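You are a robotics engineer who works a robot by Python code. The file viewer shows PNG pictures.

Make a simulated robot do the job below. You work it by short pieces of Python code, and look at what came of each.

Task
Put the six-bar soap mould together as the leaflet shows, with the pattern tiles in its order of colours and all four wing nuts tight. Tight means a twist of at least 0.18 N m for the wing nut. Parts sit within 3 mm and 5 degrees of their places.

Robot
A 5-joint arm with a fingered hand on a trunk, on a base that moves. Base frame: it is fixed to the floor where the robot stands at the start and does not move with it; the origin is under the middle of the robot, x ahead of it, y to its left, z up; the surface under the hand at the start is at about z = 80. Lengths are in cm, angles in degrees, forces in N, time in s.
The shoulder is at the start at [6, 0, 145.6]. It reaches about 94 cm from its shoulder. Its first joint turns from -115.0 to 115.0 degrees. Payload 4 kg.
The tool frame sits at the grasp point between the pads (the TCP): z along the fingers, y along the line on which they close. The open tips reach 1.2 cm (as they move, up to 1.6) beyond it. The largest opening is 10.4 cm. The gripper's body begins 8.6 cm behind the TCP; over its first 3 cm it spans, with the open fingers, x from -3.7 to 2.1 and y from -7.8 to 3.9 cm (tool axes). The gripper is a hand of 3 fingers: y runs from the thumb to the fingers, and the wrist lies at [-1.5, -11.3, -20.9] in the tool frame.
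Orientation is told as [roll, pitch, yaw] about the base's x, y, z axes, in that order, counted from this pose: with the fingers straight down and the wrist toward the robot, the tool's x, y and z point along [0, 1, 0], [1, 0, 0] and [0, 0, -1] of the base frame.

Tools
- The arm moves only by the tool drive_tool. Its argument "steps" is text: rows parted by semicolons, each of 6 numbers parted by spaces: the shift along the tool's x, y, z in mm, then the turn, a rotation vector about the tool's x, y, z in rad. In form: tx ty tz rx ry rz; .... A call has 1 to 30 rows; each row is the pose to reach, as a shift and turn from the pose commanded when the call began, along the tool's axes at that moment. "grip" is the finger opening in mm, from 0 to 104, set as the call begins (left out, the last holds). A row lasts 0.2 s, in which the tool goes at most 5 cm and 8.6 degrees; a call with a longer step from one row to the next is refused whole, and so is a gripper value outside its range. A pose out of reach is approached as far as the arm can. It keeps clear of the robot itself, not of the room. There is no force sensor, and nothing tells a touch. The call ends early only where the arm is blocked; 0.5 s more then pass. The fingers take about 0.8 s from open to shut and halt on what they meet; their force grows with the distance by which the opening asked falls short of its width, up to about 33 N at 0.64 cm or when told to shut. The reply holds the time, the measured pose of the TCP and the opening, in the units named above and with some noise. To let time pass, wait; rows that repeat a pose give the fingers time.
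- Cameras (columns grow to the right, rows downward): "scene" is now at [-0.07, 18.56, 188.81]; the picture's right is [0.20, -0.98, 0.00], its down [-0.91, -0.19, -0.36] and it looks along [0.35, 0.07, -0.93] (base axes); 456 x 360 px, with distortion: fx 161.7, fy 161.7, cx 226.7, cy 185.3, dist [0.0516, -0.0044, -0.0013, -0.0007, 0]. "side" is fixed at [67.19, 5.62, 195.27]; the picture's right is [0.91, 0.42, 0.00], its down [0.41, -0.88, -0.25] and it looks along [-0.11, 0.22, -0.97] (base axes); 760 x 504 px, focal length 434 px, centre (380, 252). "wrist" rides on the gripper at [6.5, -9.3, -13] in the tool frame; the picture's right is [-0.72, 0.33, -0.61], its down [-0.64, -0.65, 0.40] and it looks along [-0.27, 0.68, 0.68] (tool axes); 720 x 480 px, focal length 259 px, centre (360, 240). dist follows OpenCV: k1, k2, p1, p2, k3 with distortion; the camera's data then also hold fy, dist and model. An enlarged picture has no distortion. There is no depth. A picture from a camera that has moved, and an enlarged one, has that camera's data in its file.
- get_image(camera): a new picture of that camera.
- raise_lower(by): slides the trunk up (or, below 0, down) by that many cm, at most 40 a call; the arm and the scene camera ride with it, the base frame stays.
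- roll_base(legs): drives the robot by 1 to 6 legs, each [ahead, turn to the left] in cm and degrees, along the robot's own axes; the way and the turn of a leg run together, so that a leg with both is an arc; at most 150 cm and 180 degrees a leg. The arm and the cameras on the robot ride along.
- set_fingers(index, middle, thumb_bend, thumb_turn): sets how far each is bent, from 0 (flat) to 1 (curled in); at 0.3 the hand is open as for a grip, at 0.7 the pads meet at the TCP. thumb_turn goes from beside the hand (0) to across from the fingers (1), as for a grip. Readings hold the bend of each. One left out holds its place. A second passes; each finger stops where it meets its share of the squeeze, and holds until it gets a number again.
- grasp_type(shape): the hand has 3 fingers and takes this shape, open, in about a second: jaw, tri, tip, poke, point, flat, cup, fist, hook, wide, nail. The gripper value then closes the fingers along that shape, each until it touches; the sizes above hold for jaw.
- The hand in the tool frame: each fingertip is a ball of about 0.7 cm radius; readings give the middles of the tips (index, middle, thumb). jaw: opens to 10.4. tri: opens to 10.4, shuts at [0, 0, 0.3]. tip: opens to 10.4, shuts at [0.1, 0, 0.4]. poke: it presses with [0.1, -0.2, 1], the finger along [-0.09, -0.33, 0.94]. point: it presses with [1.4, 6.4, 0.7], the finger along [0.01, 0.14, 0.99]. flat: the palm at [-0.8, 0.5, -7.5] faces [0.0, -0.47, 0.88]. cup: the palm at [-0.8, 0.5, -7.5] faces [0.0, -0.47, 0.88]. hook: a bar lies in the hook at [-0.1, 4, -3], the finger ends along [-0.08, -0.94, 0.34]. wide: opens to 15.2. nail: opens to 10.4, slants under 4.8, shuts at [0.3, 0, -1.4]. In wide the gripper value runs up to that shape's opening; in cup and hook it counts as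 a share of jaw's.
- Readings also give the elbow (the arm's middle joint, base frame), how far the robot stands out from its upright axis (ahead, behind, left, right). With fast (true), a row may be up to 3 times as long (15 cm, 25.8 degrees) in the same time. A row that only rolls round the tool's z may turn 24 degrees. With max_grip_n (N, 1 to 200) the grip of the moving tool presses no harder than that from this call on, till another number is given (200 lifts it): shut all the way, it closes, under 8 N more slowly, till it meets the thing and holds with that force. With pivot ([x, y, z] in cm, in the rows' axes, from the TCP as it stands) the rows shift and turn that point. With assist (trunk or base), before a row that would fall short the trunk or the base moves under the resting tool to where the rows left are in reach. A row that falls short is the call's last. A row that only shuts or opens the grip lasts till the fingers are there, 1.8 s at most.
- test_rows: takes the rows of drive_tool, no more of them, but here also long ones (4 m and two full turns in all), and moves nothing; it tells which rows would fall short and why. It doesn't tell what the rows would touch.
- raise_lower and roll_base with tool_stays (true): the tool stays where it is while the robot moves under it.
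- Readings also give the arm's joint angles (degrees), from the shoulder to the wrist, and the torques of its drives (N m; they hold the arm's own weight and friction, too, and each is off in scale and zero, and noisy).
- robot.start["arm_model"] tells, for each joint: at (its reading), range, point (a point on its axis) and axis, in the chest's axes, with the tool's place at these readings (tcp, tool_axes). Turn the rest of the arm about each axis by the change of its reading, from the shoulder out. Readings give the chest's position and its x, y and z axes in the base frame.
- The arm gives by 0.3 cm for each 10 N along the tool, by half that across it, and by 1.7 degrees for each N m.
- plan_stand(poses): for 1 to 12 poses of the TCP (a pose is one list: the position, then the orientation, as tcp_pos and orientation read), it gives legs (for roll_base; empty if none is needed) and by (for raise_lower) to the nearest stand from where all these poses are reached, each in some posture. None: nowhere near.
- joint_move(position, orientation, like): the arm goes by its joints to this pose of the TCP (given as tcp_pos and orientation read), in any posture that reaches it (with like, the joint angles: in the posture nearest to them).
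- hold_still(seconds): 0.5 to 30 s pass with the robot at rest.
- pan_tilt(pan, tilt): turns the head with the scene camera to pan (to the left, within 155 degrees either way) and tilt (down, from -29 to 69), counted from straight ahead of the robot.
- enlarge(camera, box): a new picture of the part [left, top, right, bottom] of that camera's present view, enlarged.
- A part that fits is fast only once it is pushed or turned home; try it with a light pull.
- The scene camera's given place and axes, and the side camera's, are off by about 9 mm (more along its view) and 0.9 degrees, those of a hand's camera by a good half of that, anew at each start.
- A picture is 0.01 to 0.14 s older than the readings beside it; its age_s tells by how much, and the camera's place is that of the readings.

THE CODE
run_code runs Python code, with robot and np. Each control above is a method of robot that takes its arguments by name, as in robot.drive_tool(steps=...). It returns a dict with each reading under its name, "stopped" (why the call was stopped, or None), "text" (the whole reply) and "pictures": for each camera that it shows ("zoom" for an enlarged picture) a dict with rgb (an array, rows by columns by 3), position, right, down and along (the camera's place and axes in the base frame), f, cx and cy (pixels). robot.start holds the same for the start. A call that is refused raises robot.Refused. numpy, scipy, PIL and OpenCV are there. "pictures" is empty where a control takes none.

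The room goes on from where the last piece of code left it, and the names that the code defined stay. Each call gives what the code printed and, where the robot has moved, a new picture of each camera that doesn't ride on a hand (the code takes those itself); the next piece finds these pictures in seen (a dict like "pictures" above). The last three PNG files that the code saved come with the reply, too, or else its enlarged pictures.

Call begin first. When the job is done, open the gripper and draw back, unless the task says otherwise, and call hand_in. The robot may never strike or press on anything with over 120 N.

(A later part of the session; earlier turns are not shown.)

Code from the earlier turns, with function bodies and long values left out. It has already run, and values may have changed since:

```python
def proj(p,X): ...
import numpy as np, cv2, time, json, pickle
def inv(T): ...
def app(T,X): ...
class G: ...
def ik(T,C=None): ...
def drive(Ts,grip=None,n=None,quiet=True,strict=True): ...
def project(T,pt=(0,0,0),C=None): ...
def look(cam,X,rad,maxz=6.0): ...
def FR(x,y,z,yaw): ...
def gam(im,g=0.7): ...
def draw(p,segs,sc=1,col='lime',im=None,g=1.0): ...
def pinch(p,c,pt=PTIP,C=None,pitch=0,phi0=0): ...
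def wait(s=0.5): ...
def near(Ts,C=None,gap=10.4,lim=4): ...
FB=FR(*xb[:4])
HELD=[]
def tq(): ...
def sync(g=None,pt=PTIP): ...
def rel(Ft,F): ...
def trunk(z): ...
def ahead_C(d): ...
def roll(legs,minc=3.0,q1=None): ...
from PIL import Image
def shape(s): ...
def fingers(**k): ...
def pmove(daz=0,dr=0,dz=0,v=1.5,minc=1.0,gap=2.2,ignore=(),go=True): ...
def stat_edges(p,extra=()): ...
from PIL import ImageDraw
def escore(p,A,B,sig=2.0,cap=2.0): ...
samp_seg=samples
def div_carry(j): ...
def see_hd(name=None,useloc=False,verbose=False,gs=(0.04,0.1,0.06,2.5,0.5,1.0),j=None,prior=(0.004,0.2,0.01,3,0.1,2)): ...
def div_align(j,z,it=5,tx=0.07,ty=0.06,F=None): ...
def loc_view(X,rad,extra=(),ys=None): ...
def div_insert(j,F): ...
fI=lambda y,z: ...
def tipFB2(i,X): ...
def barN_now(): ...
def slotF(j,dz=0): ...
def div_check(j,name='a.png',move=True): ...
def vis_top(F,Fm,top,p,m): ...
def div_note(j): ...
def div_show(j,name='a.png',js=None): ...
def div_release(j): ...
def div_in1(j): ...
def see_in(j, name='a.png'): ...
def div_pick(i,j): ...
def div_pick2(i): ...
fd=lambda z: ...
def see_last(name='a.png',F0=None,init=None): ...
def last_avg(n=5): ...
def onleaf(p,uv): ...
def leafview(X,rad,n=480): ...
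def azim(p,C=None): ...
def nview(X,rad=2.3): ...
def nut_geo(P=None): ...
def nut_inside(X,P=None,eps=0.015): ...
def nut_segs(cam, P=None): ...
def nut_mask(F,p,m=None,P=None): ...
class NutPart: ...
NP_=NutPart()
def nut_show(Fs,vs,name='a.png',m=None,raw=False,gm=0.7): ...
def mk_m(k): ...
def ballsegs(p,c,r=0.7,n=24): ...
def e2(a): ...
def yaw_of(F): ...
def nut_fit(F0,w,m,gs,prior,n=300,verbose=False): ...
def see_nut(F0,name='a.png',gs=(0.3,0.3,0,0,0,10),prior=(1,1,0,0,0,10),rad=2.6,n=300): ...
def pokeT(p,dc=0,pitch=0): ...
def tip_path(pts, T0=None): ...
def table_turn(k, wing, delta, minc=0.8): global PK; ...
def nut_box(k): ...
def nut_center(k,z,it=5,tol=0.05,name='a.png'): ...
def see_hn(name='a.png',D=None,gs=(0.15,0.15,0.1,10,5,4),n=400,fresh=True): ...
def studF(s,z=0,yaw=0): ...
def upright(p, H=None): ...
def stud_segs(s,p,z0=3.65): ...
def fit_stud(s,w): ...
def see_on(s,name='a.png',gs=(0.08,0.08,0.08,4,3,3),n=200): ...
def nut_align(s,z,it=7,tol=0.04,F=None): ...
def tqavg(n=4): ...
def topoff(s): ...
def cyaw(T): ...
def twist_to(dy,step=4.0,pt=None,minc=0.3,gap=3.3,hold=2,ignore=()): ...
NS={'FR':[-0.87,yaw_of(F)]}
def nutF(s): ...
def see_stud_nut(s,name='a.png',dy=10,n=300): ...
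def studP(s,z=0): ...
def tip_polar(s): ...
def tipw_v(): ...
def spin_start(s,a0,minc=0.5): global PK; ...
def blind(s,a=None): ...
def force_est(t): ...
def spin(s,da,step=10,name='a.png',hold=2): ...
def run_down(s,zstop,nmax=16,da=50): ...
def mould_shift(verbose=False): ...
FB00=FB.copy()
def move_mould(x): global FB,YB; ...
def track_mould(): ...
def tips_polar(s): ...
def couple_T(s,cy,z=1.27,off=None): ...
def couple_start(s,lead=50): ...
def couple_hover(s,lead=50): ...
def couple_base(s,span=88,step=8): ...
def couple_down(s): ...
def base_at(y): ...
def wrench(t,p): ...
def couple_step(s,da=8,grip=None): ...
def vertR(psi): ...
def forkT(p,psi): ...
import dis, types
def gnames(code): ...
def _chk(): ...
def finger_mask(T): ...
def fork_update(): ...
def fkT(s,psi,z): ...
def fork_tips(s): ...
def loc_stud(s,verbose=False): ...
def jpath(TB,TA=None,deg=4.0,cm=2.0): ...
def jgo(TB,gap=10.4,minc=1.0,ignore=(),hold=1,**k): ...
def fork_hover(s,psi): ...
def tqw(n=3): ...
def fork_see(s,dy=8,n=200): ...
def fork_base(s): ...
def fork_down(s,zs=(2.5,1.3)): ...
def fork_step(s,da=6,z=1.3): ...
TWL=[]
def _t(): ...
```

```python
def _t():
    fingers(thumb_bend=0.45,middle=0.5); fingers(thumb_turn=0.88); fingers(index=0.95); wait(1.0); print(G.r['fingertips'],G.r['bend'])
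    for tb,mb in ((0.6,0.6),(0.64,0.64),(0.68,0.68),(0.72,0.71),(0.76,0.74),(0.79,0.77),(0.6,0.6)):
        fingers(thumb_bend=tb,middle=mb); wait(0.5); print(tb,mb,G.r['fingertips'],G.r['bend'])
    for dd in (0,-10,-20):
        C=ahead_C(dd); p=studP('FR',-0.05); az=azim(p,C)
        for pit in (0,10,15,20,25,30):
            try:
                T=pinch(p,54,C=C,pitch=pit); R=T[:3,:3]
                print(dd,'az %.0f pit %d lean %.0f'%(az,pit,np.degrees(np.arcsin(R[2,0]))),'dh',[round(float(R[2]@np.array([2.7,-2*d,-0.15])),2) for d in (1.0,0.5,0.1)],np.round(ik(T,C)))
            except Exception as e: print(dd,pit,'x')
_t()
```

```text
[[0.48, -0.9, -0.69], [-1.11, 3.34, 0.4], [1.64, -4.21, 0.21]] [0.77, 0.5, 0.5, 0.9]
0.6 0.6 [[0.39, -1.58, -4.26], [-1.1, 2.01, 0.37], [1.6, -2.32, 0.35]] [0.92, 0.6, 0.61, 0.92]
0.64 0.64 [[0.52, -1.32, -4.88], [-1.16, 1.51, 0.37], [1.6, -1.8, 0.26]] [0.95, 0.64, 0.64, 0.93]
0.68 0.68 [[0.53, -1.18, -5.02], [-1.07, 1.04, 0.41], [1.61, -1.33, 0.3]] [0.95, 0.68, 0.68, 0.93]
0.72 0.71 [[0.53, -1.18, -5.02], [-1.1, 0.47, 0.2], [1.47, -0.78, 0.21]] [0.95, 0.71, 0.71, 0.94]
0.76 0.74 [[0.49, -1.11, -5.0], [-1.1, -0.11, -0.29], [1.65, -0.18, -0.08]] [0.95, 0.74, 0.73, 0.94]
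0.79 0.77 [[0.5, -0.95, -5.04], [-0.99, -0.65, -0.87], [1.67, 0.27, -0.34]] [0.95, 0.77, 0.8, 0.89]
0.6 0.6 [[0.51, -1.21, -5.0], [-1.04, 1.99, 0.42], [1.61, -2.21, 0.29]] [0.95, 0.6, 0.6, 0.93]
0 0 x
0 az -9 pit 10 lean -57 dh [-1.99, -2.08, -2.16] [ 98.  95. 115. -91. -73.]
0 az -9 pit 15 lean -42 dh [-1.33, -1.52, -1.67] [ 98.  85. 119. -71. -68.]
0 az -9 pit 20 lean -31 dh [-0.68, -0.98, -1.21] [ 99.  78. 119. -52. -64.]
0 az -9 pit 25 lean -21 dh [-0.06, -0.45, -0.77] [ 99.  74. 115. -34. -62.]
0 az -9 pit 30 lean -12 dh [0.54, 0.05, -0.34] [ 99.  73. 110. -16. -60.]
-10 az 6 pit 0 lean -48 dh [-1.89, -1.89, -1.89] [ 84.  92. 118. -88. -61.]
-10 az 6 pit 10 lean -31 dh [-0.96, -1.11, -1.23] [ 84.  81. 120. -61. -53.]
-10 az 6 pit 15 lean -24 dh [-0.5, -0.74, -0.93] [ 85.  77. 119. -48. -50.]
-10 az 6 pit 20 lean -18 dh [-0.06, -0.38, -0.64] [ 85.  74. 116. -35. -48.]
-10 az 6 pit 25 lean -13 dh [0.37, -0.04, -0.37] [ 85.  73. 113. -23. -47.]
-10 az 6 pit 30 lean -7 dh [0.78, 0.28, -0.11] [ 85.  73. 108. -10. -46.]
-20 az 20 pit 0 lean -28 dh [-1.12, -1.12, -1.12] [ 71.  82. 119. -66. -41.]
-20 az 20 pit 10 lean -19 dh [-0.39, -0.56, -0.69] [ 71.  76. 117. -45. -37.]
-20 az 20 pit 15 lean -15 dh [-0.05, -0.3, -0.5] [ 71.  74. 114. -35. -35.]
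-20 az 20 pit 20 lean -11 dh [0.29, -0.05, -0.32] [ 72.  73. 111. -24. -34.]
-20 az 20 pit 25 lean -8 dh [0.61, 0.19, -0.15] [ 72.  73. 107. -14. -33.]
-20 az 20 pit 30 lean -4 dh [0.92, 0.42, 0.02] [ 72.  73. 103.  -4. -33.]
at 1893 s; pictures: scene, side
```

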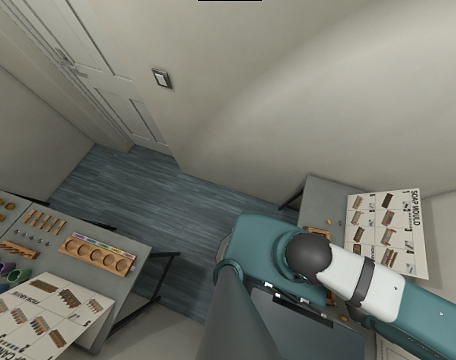

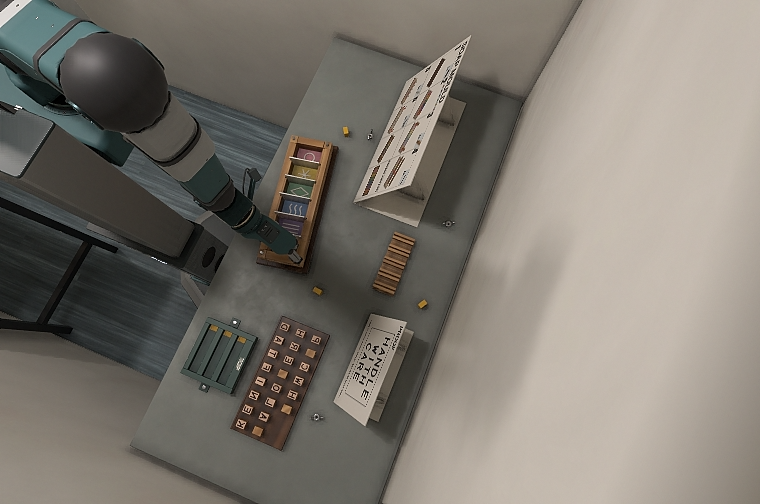

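```python
_fm2=finger_mask
def finger_mask(T):
    if G.shape!='offs': return _fm2(T)
    tp=np.array(G.r['fingertips']); C=[];R=[]
    for t in np.linspace(0,1,12):
        C+=[tp[1]*(1-t)+t*np.array([-1.1,3.7,-3.6]),tp[2]*(1-t)+t*(tp[2]+np.array([-0.5,-2.0,-3.4]))]; R+=[0.76+0.3*t,0.78+0.5*t]
    b=tp[2]+np.array([-0.5,-2.0,-3.4])
    for t in np.linspace(0,1,6): C.append(b*(1-t)+t*np.array([0,-2.6,-9])); R.append(1.3+0.9*t)
    C=app(T,np.array(C,float)); R=np.array(R)
    def m(p,W,uv):
        o=p['position']; d=W-o; L=np.linalg.norm(d,axis=1); d/=L[:,None]; c=C-o; t=d@c.T
        dist=np.sqrt(np.maximum((c**2).sum(1)[None]-t**2,0)); hit=(dist<R[None])&(t-np.sqrt(np.maximum(R[None]**2-dist**2,0))<L[:,None]+0.05)
        h,w_=p['rgb'].shape[:2]
        return ~hit.any(1)&(uv[:,0]>3)&(uv[:,0]<w_-3)&(uv[:,1]>3)&(uv[:,1]<h-3)
    return m
MID_Y=np.array([[0.5,3.32],[0.58,2.43],[0.6,2.0],[0.64,1.51],[0.68,1.04],[0.71,0.47],[0.74,-0.11],[0.77,-0.65]])
THB_Y=np.array([[0.45,-4.2],[0.55,-2.93],[0.6,-2.27],[0.64,-1.8],[0.68,-1.33],[0.72,-0.78],[0.76,-0.18],[0.79,0.27],[0.8,0.45]])
YC=0.05
def offs_set(d):
    G.d=d; fingers(middle=round(float(np.interp(-(YC+d),-MID_Y[:,1],MID_Y[:,0])),3),thumb_bend=round(float(np.interp(YC-d,THB_Y[:,1],THB_Y[:,0])),3))
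def offsT(s,z): return pinch(studP(s,NS[s][0]+z)+G.off,G.cy,pt=G.pt,pitch=G.pit)
def offs_tips(s): return app(G.Tv,np.array(G.r['fingertips']))[[2,1]]-studP(s,NS[s][0])
def in_nut(s,t): return np.round(app(inv(FR(0,0,0,NS[s][1])),t),2).tolist()
def offs_hover(s,cy,pit):
    G.shape='offs'; offs_set(1.75); wait(0.5); ft=np.array(G.r['fingertips']); G.pt=np.array([(ft[1,0]+ft[2,0])/2,YC,0.27]); print(ft.tolist())
    G.cy=cy; G.pit=pit; G.off=np.zeros(3); HELD[:]=[(ft[2],0.72),(ft[2]+[-0.3,-1.2,-1.9],1.0)]
    jgo(offsT(s,7),gap=2.2); sync(pt=G.pt); print(near([offsT(s,1.25)],gap=2.2,lim=3)); drive([offsT(s,z) for z in (6.5,5.5,4.5,3.8,3.5,3.5,3.5)])
    fork_see(s); t=offs_tips(s); print('   tips in nut',in_nut(s,t)); G.off=G.off-(app(G.Tv,G.pt)-studP(s,NS[s][0]+3.5))*0.9
    G.B0=tqw(5)
def offs_down(s,zs=(2.5,1.25)):
    z0=3.5
    for z in zs:
        drive([offsT(s,zz) for zz in np.linspace(z0,z,4)[1:]]+[offsT(s,z)]*2); z0=z
        for it in range(3):
            fork_see(s,5,120); e=app(G.Tv,G.pt)-studP(s,NS[s][0]+z); print('   tips in nut',in_nut(s,offs_tips(s)),np.round(e,2))
            if np.abs(e).max()<0.09 or it==2: break
            G.off=G.off-e*0.8; drive([offsT(s,z)]*3)
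roll([[-20,0]]); trunk(140); NS['FR']=[-1.32,-44.0]
offs_hover('FR',54,20)
```

```text
legs [[-20, 0]] margins {'right': 4.4, 'left': 33.7, 'table': 3.4, 't2': 25.5, 'leg': 5.0} q1 105 arm {}
base [ 0.77  0.81 93.4 ]
[[0.51, -1.21, -5.0], [-1.14, 1.9, 0.43], [1.59, -1.7, 0.39]]
jgo {}
{'studFR': 0.5, 'endR': -0.2, 'barF': -0.2}
  nut on FR rel [ 0.02 -0.04 -1.36] z on axis -1.293 yaw -43.4 sc 1.77
   tips in nut [[-1.27, -1.84, 3.72], [1.19, 1.89, 3.02]]
at 1904 s; pictures: scene, side, a.png
```

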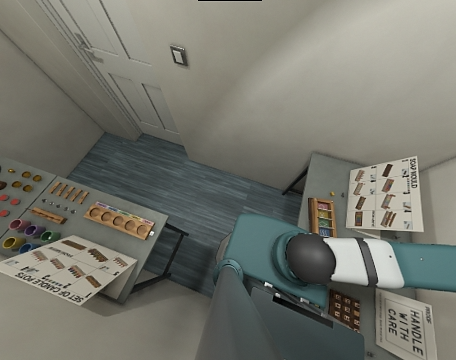

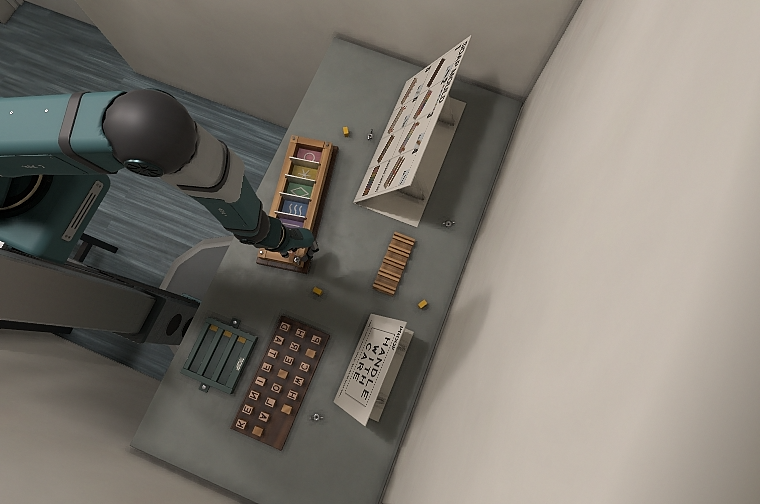

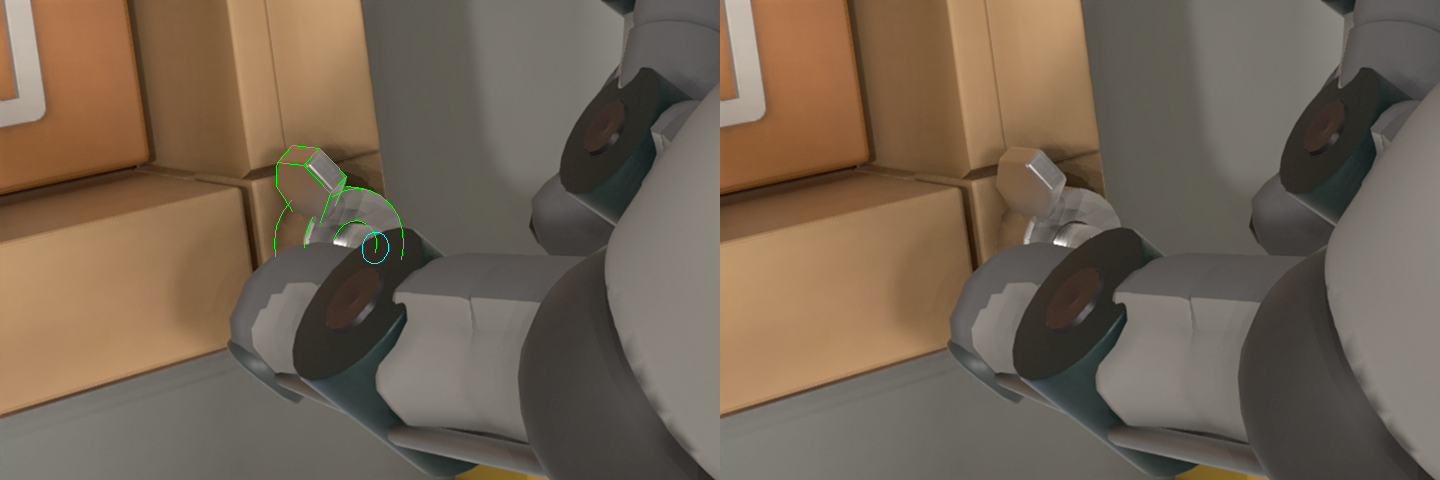

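```python
def side_nut(s,dy=12,name=None):
    F0=nutF(s); p=look('side',app(F0,[0,0,0.9]),3); m=finger_mask(G.Tv)
    F=nut_fit(F0,p,m,(0.05,0.05,0,0,0,dy),(0.1,0.1,0,0,0,10),200); G.sp=p; G.sF=F; return yaw_of(F),G.score
def offs_step(s,dd=0.15,name='a.png'):
    offs_set(G.d-dd); R=[tq()]; Ft=[G.r['fingertips']]
    for k in range(2): wait(0.5); R.append(tq()); Ft.append(G.r['fingertips'])
    t=np.mean(R,0)-G.B0; x=wrench(t,studP(s,-0.05)); NS[s][1]-=dd*20
    fork_see(s,12,250); sc=G.score; ft=np.array(G.r['fingertips']); tn=in_nut(s,offs_tips(s)); jit=np.ptp(np.array(Ft)[:,1:,1],axis=0)
    print('  d %.2f real %.2f/%.2f jit %s | nut %.1f (%.2f) | twist %.3f force %s roll %.3f | tips in nut %s'%(G.d,ft[1,1]-YC,YC-ft[2,1],np.round(jit,2),NS[s][1],sc,-x[3],np.round(x[:3],1),t[4],tn)); TWL.append((s,G.d,NS[s][1],-x[3],t[4])); G.tn=np.array(tn); return -x[3]
offs_set(1.35); offs_down('FR'); G.B0=tqw(5)
for k in range(4): offs_step('FR')
p=look('side',studP('FR',-0.4),3); Image.fromarray(np.array(draw(p,NP_.vis(nutF('FR'),p),g=0.7))).save('b.png')
```

```text
nut on FR rel [-0.04 -0.01 -1.25] z on axis -1.301 yaw -42.4 sc 1.85
   tips in nut [[-1.2, -1.36, 2.58], [1.25, 1.53, 2.16]] [ 0.05  0.02 -0.06]
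  nut on FR rel [ 0.1  -0.06 -1.51] z on axis -1.336 yaw -43.2 sc 1.74
   tips in nut [[-1.18, -1.44, 1.33], [1.23, 1.47, 0.87]] [ 0.   -0.03 -0.08]
  nut on FR rel [-0.07 -0.   -1.21] z on axis -1.306 yaw -42.6 sc 1.64
  d 1.20 real 1.12/1.17 jit [0. 0.] | nut -42.6 (1.64) | twist 0.012 force [-0.2 -0.1  0.7] roll 0.010 | tips in nut [[-1.16, -1.27, 1.28], [1.32, 1.15, 0.91]]
  nut on FR rel [-0.2   0.02 -0.79] z on axis -1.074 yaw -36.8 sc 1.49
  d 1.05 real 1.07/1.17 jit [0. 0.] | nut -36.8 (1.49) | twist 0.059 force [-0.1 -0.1  1.1] roll 0.050 | tips in nut [[-1.28, -1.14, 1.29], [1.4, 0.98, 0.95]]
  nut on FR rel [ 0.    0.07 -1.19] z on axis -1.223 yaw -38.8 sc 1.43
  d 0.90 real 0.82/1.09 jit [0. 0.] | nut -38.8 (1.43) | twist 0.006 force [-0.3 -0.1  1.3] roll 0.007 | tips in nut [[-1.2, -1.1, 1.26], [1.19, 0.81, 1.07]]
  nut on FR rel [-0.07  0.02 -1.24] z on axis -1.347 yaw -51.8 sc 1.36
  d 0.75 real 0.80/0.86 jit [0. 0.] | nut -51.8 (1.36) | twist -0.041 force [-0.  -0.1  0.2] roll -0.040 | tips in nut [[-1.06, -1.15, 1.2], [1.17, 1.08, 1.11]]
at 1917 s; pictures: scene, side, a.png, b.png
```

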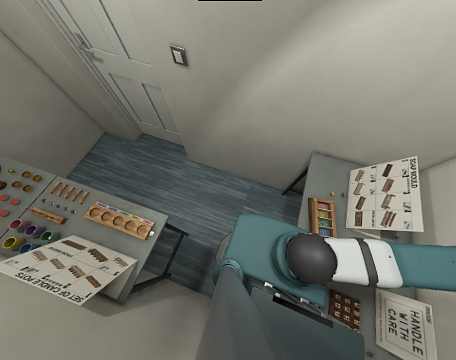

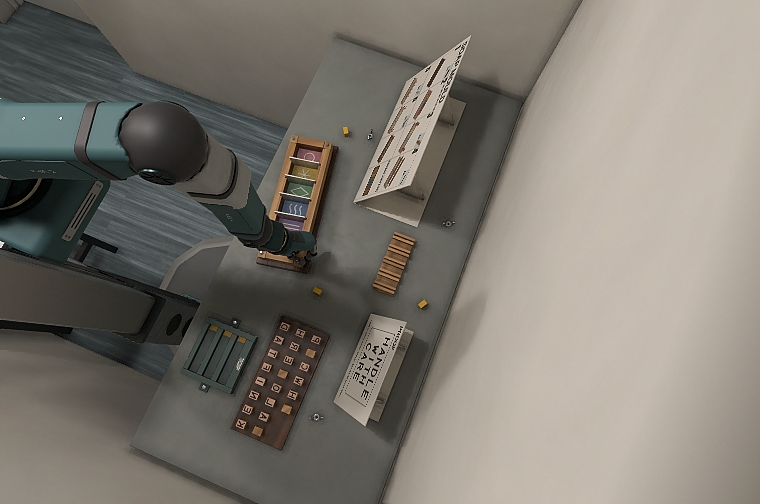

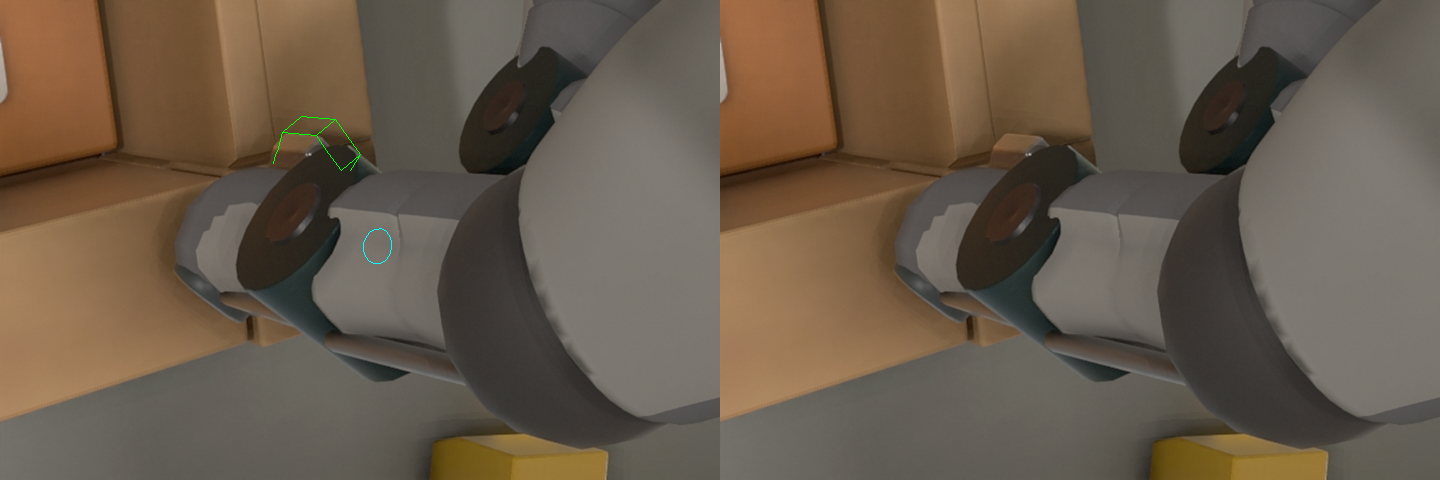

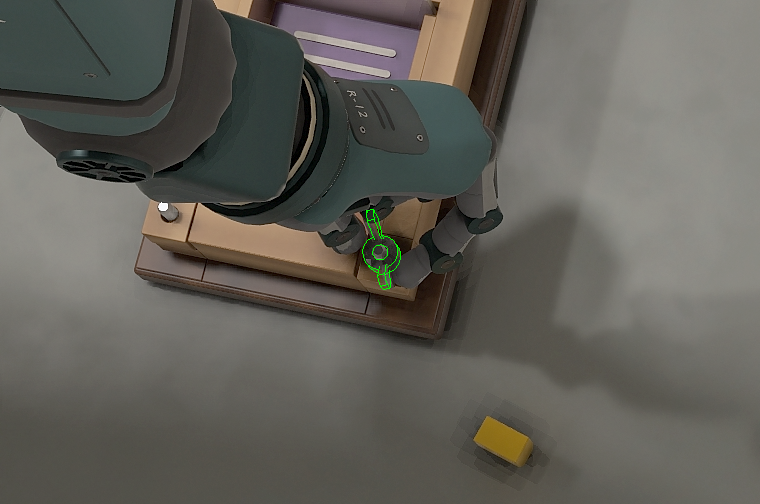

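```python
def side_nut(s,dy=12,name='b.png'):
    F0=nutF(s); p=look('side',app(F0,[0,0,0.9]),3); m=finger_mask(G.Tv)
    F=nut_fit(F0,p,m,(0.05,0.05,0,0,0,dy),(0.1,0.1,0,0,0,10),250); G.sp=p; G.sF=F
    if name:
        c=proj(p,app(F,[[0,0,0.9]]))[0].astype(int); box=(c[0]-90,c[1]-60,c[0]+90,c[1]+60); a=Image.fromarray(gam(p['rgb'])) if False else draw(p,[],g=0.7)
        big=a.crop(box).resize((720,480),Image.BICUBIC); b2=big.copy(); dr=ImageDraw.Draw(b2)
        for A_,B_ in NP_.vis(F,p,m):
            uv=(proj(p,np.array([A_,B_]))+0.5-np.array(box[:2]))*4; dr.line([tuple(uv[0]),tuple(uv[1])],fill='lime')
        Image.fromarray(np.hstack([np.array(b2),np.array(big)])).save(name)
    return yaw_of(F),G.score
from PIL import ImageDraw
def offs_step(s,dd=0.15):
    offs_set(G.d-dd); R=[tq()]; Ft=[G.r['fingertips']]
    for k in range(2): wait(0.5); R.append(tq()); Ft.append(G.r['fingertips'])
    t=np.mean(R,0)-G.B0; x=wrench(t,studP(s,-0.05)); NS[s][1]-=dd*15
    loc_stud(s); NS[s][1],sc=side_nut(s); ft=np.array(G.r['fingertips']); tn=in_nut(s,offs_tips(s)); jit=np.ptp(np.array(Ft)[:,1:,1],axis=0)
    print('  d %.2f real %.2f/%.2f jit %s | nut %.1f (%.2f) | twist %.3f force %s roll %.3f | tips in nut %s'%(G.d,ft[1,1]-YC,YC-ft[2,1],np.round(jit,2),NS[s][1],sc,-x[3],np.round(x[:3],1),t[4],tn)); TWL.append((s,G.d,NS[s][1],-x[3],t[4])); G.tn=np.array(tn); G.jit=jit; return -x[3]
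NS['FR'][1]=-44; print(side_nut('FR'))
for k in range(4):
    tw=offs_step('FR')
    if tw>0.3 or G.jit.max()>0.4: break
```

```text
(np.float64(-43.40144436510803), np.float64(1.9387328367539909))
  d 0.60 real 0.62/0.46 jit [0. 0.] | nut -44.2 (1.90) | twist 0.148 force [0.4 2.9 0.9] roll 0.233 | tips in nut [[-1.23, -0.67, 1.19], [1.16, 0.62, 1.08]]
  d 0.45 real 0.78/0.30 jit [0. 0.] | nut -46.7 (1.93) | twist 0.194 force [0.8 4.5 1.2] roll 0.323 | tips in nut [[-1.3, -0.64, 1.23], [1.11, 0.7, 0.95]]
  d 0.30 real 0.55/0.54 jit [0.6 0.1] | nut -46.7 (1.94) | twist 0.015 force [ 0.3 -0.1  0. ] roll 0.003 | tips in nut [[-0.97, -0.64, 1.11], [1.38, 0.83, 1.14]]
at 1924 s; pictures: scene, side, b.png
```

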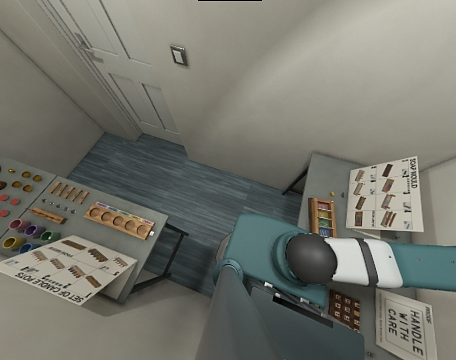

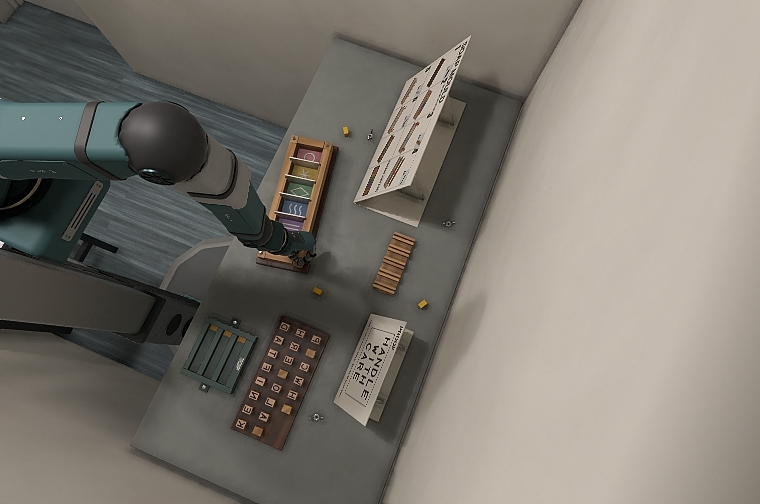

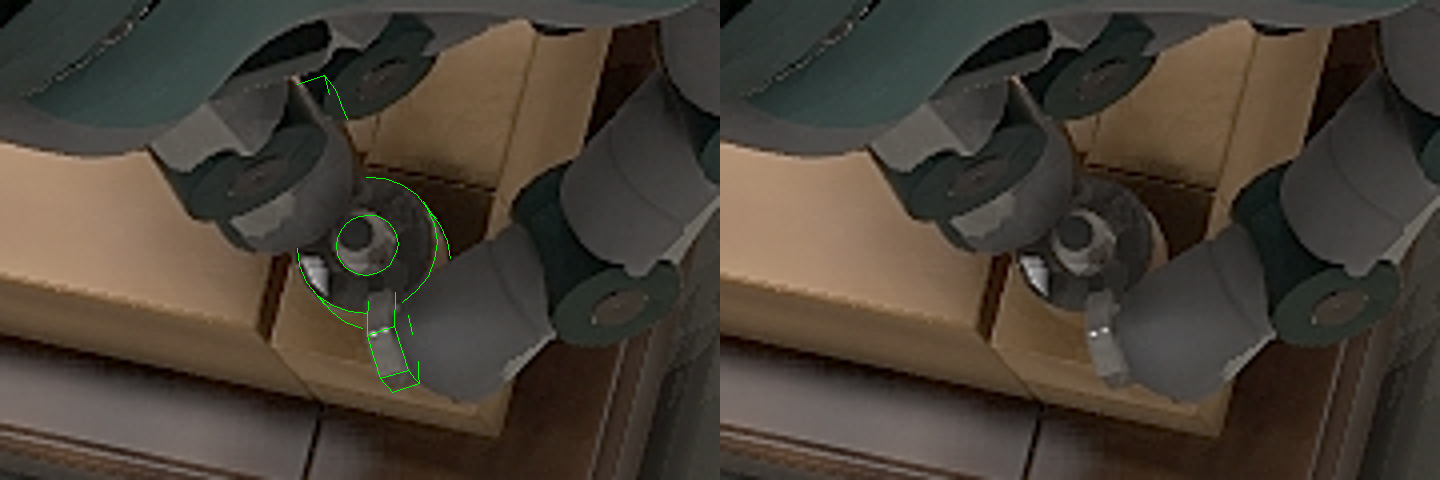

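```python
def offs_watch(s,n=6):
    for k in range(n):
        t=np.array(tq())-G.B0; x=wrench(t,studP(s,-0.05)); ft=np.array(G.r['fingertips'])
        print('   t %.1f mid %s thumb %s twist %.2f force %s roll %.2f'%(G.r['time_s'],ft[1].tolist(),ft[2].tolist(),-x[3],np.round(x[:3],1),t[4]))
        if k<n-1: wait(0.5)
def offs_look(s,guess=0,dy=25):
    NS[s][1]-=guess; loc_stud(s); NS[s][1],sc=side_nut(s,dy); print('  nut %.1f (%.2f)'%(NS[s][1],sc),in_nut(s,offs_tips(s)))
offs_set(1.1); drive([G.Tc],n=12); print(G.r['fingertips'],G.r['shape'])
fingers(middle=0.76,thumb_bend=0.8); offs_watch('FR',6); offs_look('FR',15); track_mould()
```

```text
[[0.47, -1.11, -4.94], [-1.11, 1.04, 0.44], [1.5, -1.08, 0.33]] fingers
   t 1925.9 mid [-0.97, 0.54, 0.13] thumb [1.58, -0.3, 0.04] twist 0.15 force [-0.4  5.6  0.7] roll 0.34
   t 1926.4 mid [-0.97, 0.54, 0.13] thumb [1.58, -0.3, 0.04] twist 0.22 force [ 0.1  6.1 -0.7] roll 0.42
   t 1926.9 mid [-0.97, 0.54, 0.13] thumb [1.58, -0.3, 0.04] twist 0.15 force [-0.9  6.4  1.2] roll 0.38
   t 1927.4 mid [-0.97, 0.54, 0.13] thumb [1.58, -0.3, 0.04] twist 0.14 force [-0.7  6.2  1.2] roll 0.36
   t 1928.0 mid [-0.97, 0.54, 0.13] thumb [1.58, -0.3, 0.04] twist 0.22 force [-0.6  5.3  2. ] roll 0.40
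   t 1928.5 mid [-0.97, 0.54, 0.13] thumb [1.58, -0.3, 0.04] twist 0.25 force [-0.9  5.4  3.5] roll 0.43
  nut -74.2 (1.88) [[-0.86, -1.09, 1.13], [0.67, 1.11, 1.27]]
  mould vs start [[-0.07, -0.0, -0.0], [0.0, 0.0, -0.47]]
at 1928 s; pictures: scene, side, b.png
```

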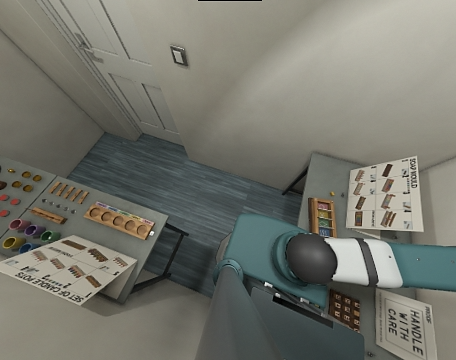

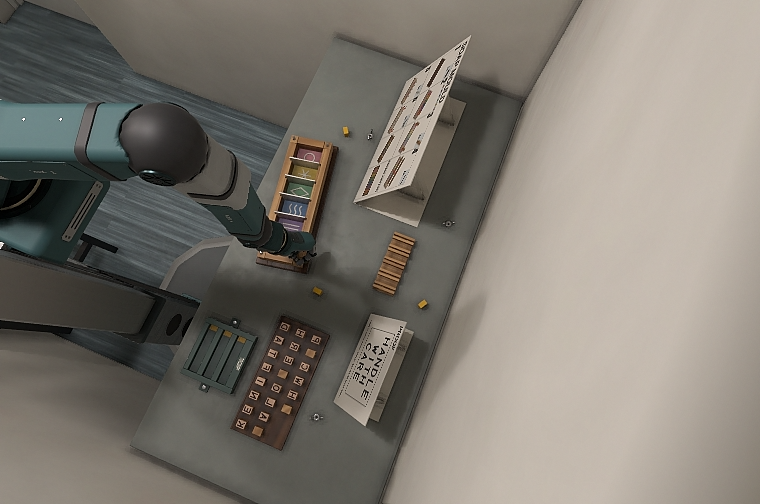

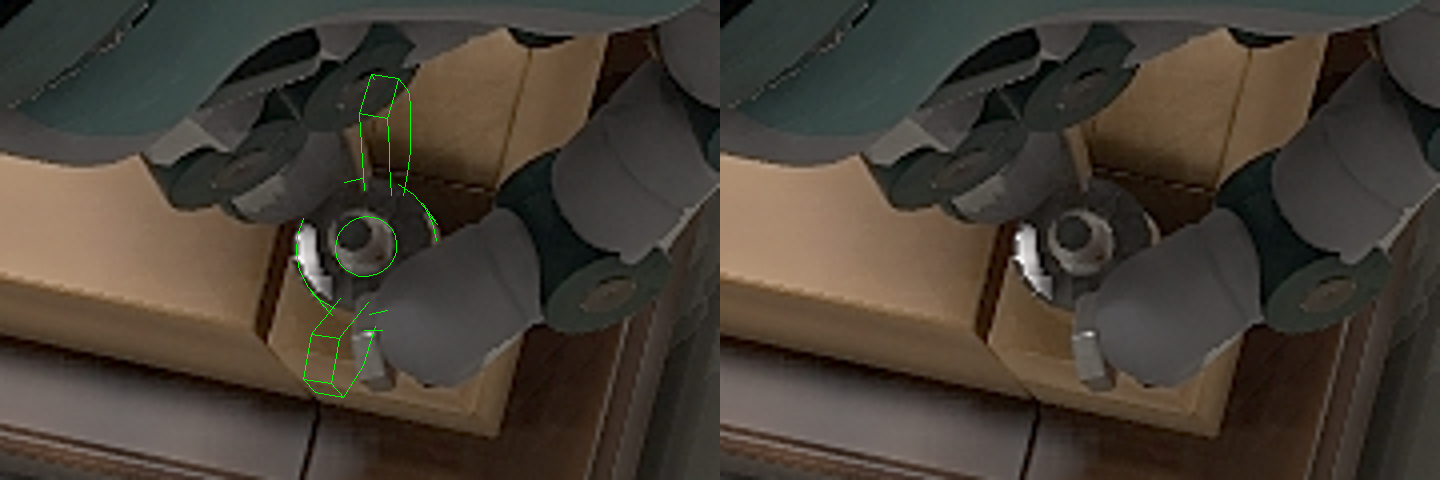

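```python
def side_nut(s,dy=12,name='b.png'):
    F0=nutF(s); p=look('side',app(F0,[0,0,0.9]),3); m=finger_mask(G.Tv); best=[]
    for a in np.arange(-dy,dy+0.1,1.0):
        F=F0@FR(0,0,0,a); S=[(A_,B_) for A_,B_ in NP_.vis(F,p,m) if np.hypot(*app(inv(F),(A_+B_)/2)[:2])>0.85]
        if len(S)<4: best.append((0,a)); continue
        A,B=samp_seg(S,0.06); t,n_=escore(p,A,B,0.8,cap=12); best.append((t/(len(A)+10),a))
    G.prof=best; sc,a=max(best); F=F0@FR(0,0,0,a)
    if name:
        c=proj(p,app(F,[[0,0,0.9]]))[0].astype(int); box=(c[0]-90,c[1]-60,c[0]+90,c[1]+60); im=draw(p,[],g=0.7)
        big=im.crop(box).resize((720,480),Image.BICUBIC); b2=big.copy(); dr=ImageDraw.Draw(b2)
        for A_,B_ in NP_.vis(F,p,m):
            uv=(proj(p,np.array([A_,B_]))+0.5-np.array(box[:2]))*4; dr.line([tuple(uv[0]),tuple(uv[1])],fill='lime')
        Image.fromarray(np.hstack([np.array(b2),np.array(big)])).save(name)
    return yaw_of(F),sc
NS['FR'][1]=-56; offs_look('FR',0,12); print([(int(a),round(float(v),1)) for v,a in G.prof])
Image.open('b.png').save('a.png')
drive([G.Tc],n=17); fingers(middle=0.76,thumb_bend=0.79); offs_watch('FR',6); track_mould(); offs_look('FR',8,14)
```

```text
nut -56.0 (3.98) [[-1.16, -0.76, 1.13], [0.99, 0.84, 1.27]]
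[(-12, 3.0), (-11, 3.2), (-10, 3.0), (-9, 2.8), (-8, 2.6), (-7, 2.6), (-6, 2.4), (-5, 2.5), (-4, 2.5), (-3, 2.8), (-2, 3.1), (-1, 3.9), (0, 4.0), (1, 3.8), (2, 3.5), (3, 3.3), (4, 3.2), (5, 3.1), (6, 3.0), (7, 2.7), (8, 2.8), (9, 2.9), (10, 3.1), (11, 2.9), (12, 2.8)]
   t 1930.4 mid [-0.98, -0.48, -0.81] thumb [1.21, 0.5, -0.68] twist 0.04 force [ 3.  -2.3  0.3] roll -0.11
   t 1930.9 mid [-0.98, -0.43, -0.8] thumb [1.68, 1.06, -0.94] twist -0.00 force [ 0.2 -0.3 -0.1] roll -0.02
   t 1931.4 mid [-0.98, -0.43, -0.8] thumb [1.55, 0.87, -0.75] twist 0.02 force [ 0.1 -0.2  0.2] roll 0.01
   t 1931.9 mid [-0.98, -0.43, -0.8] thumb [1.55, 0.87, -0.75] twist 0.03 force [ 0.4 -1.4  1.2] roll -0.03
   t 1932.4 mid [-0.98, -0.43, -0.8] thumb [1.55, 0.87, -0.75] twist 0.00 force [-0.3 -0.4  2.3] roll -0.01
   t 1932.9 mid [-0.98, -0.43, -0.8] thumb [1.55, 0.87, -0.75] twist -0.02 force [-0.  -0.3  1. ] roll -0.03
  mould vs start [[0.26, -0.12, -0.0], [0.0, 0.0, -0.25]]
  nut -52.0 (4.21) [[-1.71, 0.37, 1.55], [0.91, -0.13, 2.53]]
at 1933 s; pictures: scene, side, a.png, b.png
```

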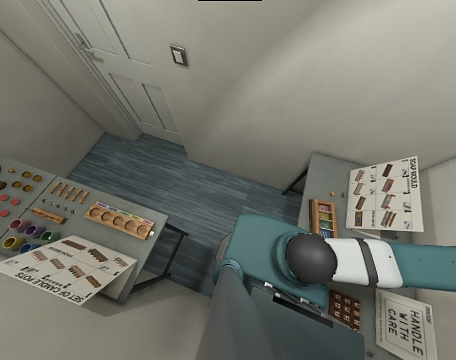

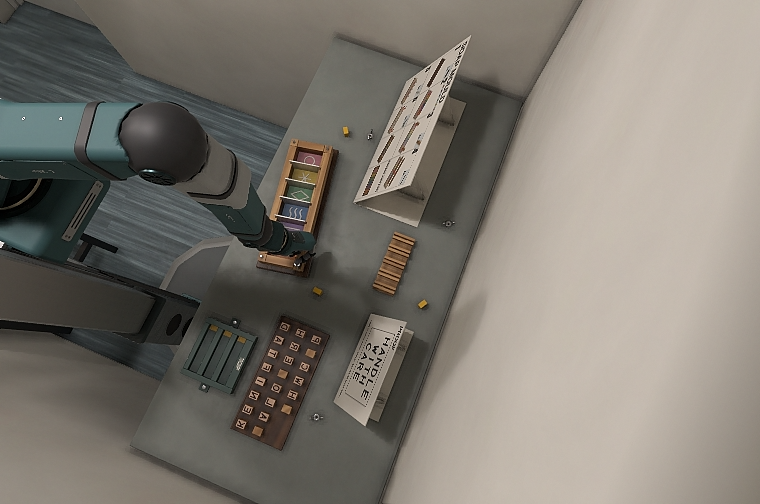

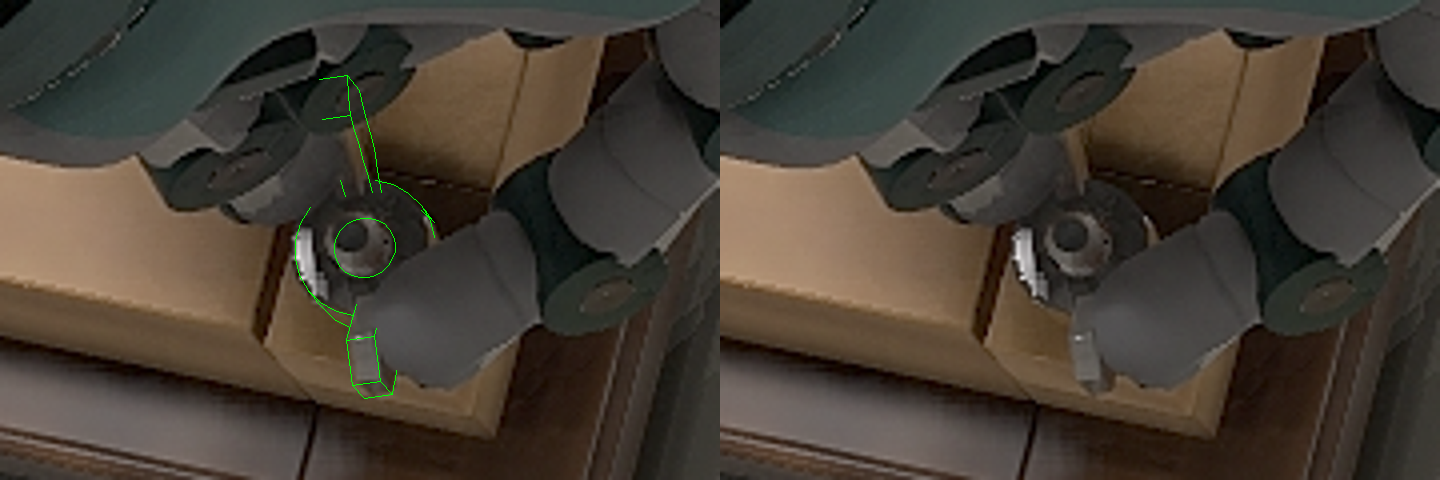

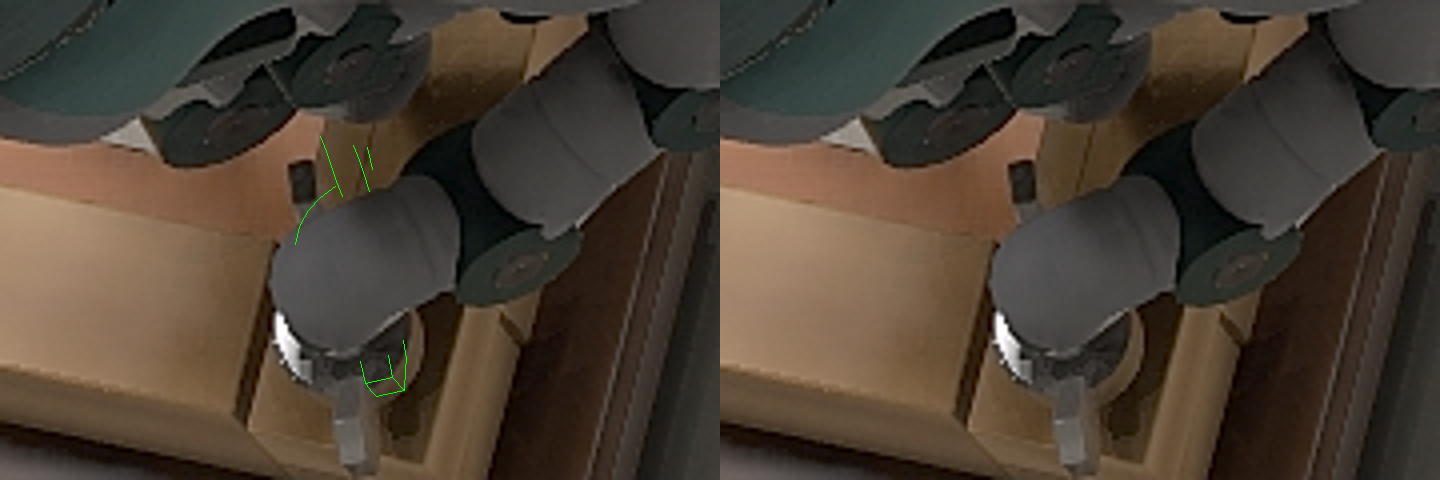

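```python
def _t():
    T=G.Tc.copy(); Ts=[]
    for dz in (0.4,1,2,3.2,4.6,6,7,7): A=T.copy(); A[2,3]+=dz; Ts.append(project(A,G.pt))
    drive(Ts,n=200); pmove(dz=4,daz=-14,minc=1,gap=2.2)
_t()
def track_mould(wide=False):
    if wide:
        vs=[look('side',app(FB,[0,y,2.5]),9) for y in (-10,10)]; smp=[samp_seg(stat_edges(p),0.4) for p in vs]; smp=[(app(inv(FB),A),app(inv(FB),B)) for A,B in smp]
        rs=np.random.RandomState(0); top=[np.zeros(3)]
        for k,sig in ((1,4.0),(0.35,2.5),(0.12,1.5)):
            X_=top+[top[j%len(top)]+rs.uniform(-1,1,3)*np.array([1.6,1.6,4])*k for j in range(700)]
            sc=[sum(escore(p,app(FB@FR(x[0],x[1],0,x[2]),A),app(FB@FR(x[0],x[1],0,x[2]),B),sig)[0] for p,(A,B) in zip(vs,smp)) for x in X_]
            top=[X_[j] for j in np.argsort(sc)[::-1][:8]]
        move_mould(top[0])
    for it in range(3):
        x=mould_shift(it==0 and wide)
        if np.abs(x[:2]).max()<0.015 and abs(x[2])<0.04: break
        move_mould(x)
    print('  mould vs start',[np.round(a,2).tolist() for a in rel(FB00,FB)])
track_mould(True)
def mould_pic(name='a.png',over=True):
    vs=[look('side',app(FB,[0,y,2.5]),9) for y in (10,-10)]
    Image.fromarray(np.hstack([np.array(draw(p,stat_edges(p) if over else [],col='cyan',g=0.8)) for p in vs])).save(name)
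mould_pic(); NS['FR'][1]=-58; G.Tv=G.T; print(side_nut('FR',14))
```

```text
pmove {}
n 1977 med 0.0136 inl 0.85
  mould vs start [[0.25, -0.95, -0.0], [0.0, 0.0, -0.23]]
(np.float64(-44.000000000000014), np.float64(3.1112449081636244))
at 1938 s; pictures: scene, side, a.png, b.png
```

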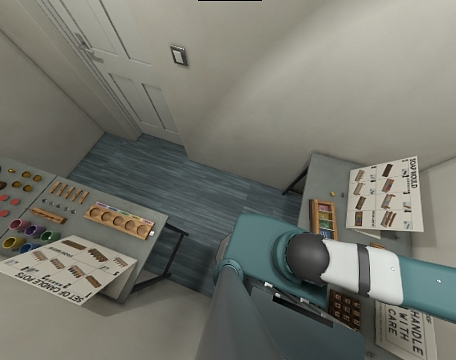

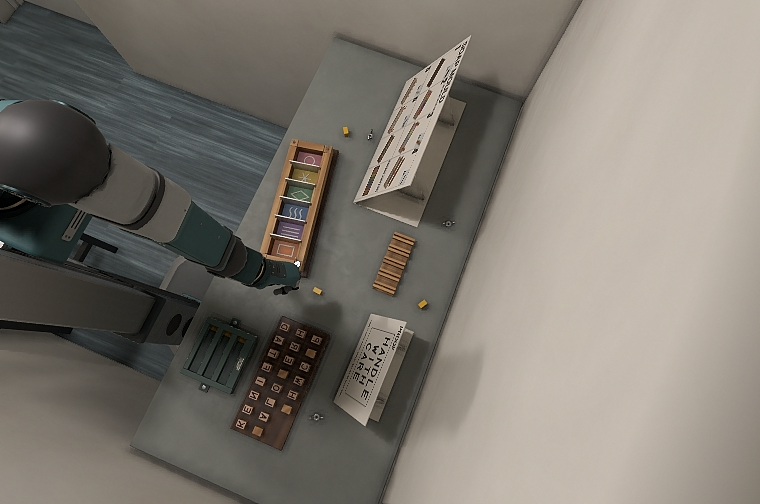

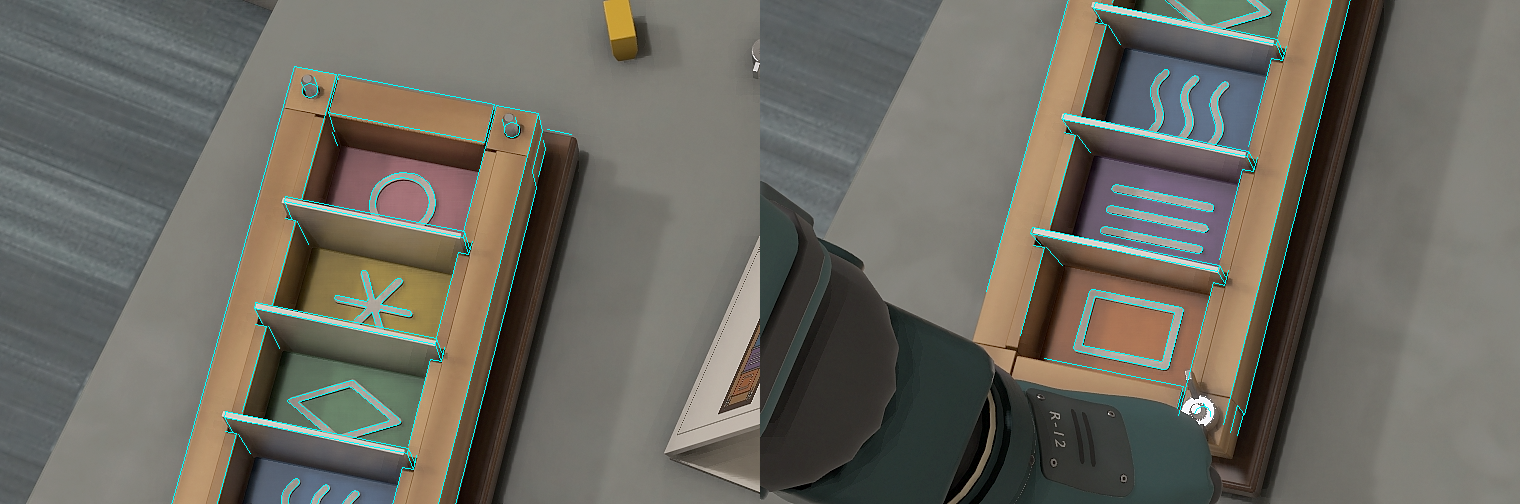

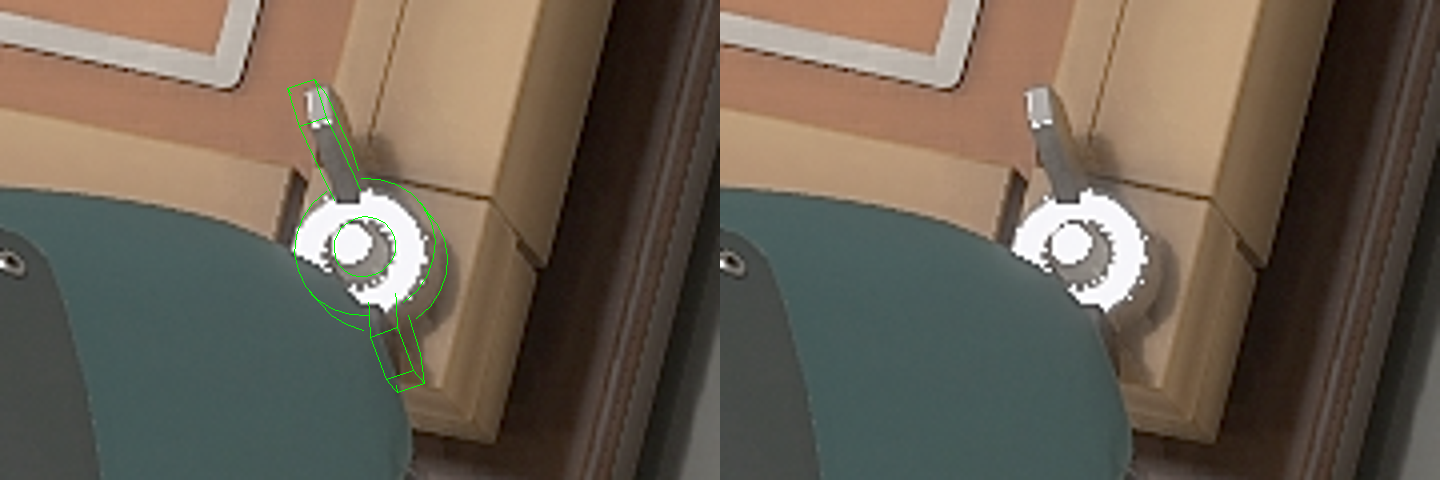

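```python
HELD[:]=[]; shape('jaw'); shape('tip'); drive([G.Tc]*3,grip=20,n=200); wait(0.5); print(G.r['fingertips'])
def _t():
    p=studP('FR',10); jgo(pinch(p,azim(p)),gap=2.0); roll([[17,0]]); trunk(140); print(azim(studP('FR')))
_t()
PIT=0
def couple_hover(s,lead=43,grip=21):
    drive([G.Tc]*3,grip=grip,n=200); wait(0.5); tp=np.array(G.r['fingertips']); G.pt=(tp[0]+tp[2])/2; print('tips',tp[[0,2]].tolist())
    az=azim(studP(s)); G.off=np.zeros(3)
    jgo(couple_T(s,az+8,6.0),gap=2.1); sync(pt=G.pt); see_stud_nut(s,dy=14,n=400); NS[s][0]=-1.32
    cy=az+(NS[s][1]+lead-az+90)%180-90; G.cy=cy; print('az %.1f cy %.1f'%(az,cy))
    jgo(couple_T(s,cy,3.6),gap=2.1,minc=0.3,hold=2)
    fork_see(s,5,120); e=tips_polar(s).mean(0)-[0,0,3.6]; G.off=G.off-e*0.8; G.B0=tqw(6); print(np.round(G.B0,2))
def couple_down(s,zf=1.15):
    cy=G.cy; z0=3.6; G.zf=zf
    for z in (2.5,zf):
        drive([couple_T(s,cy,zz) for zz in np.linspace(z0,z,4)[1:]]+[couple_T(s,cy,z)]*2); z0=z
        for it in range(3):
            fork_see(s,5,120); t=tips_polar(s); e=t.mean(0)-[0,0,z]; print('   tips',in_nut(s,t))
            if np.abs(e).max()<0.08 or it==2: break
            G.off=G.off-e*0.8; drive([couple_T(s,cy,z)]*3)
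NS['FR']=[-1.32,-50]; couple_hover('FR')
```

```text
[[0.02, 1.58, 0.45], [-0.96, -0.43, -4.7], [0.07, -1.81, 0.32]]
jgo {}
legs [[17, 0]] margins {'right': 5.2, 'left': 35.9, 'table': 3.4, 't2': 25.4, 'leg': 5.7} q1 77 arm {}
base [ 0.   17.67 93.7 ]
-6.8021921568737
tips [[0.02, 1.58, 0.45], [0.07, -1.81, 0.32]]
jgo {'studFR': 3.9}
  nut on FR rel [-0.01 -0.14 -1.33] z on axis -1.181 yaw -51.6 sc 1.90
az -6.8 cy -8.6
jgo {'studFR': 1.7, 'endR': 2.9, 'barF': 3.0}
  nut on FR rel [ 0.02 -0.13 -1.41] z on axis -1.239 yaw -51.8 sc 1.89
[ -1.37 -12.06  -0.16  -0.44   0.1 ]
at 1954 s; pictures: scene, side, a.png
```

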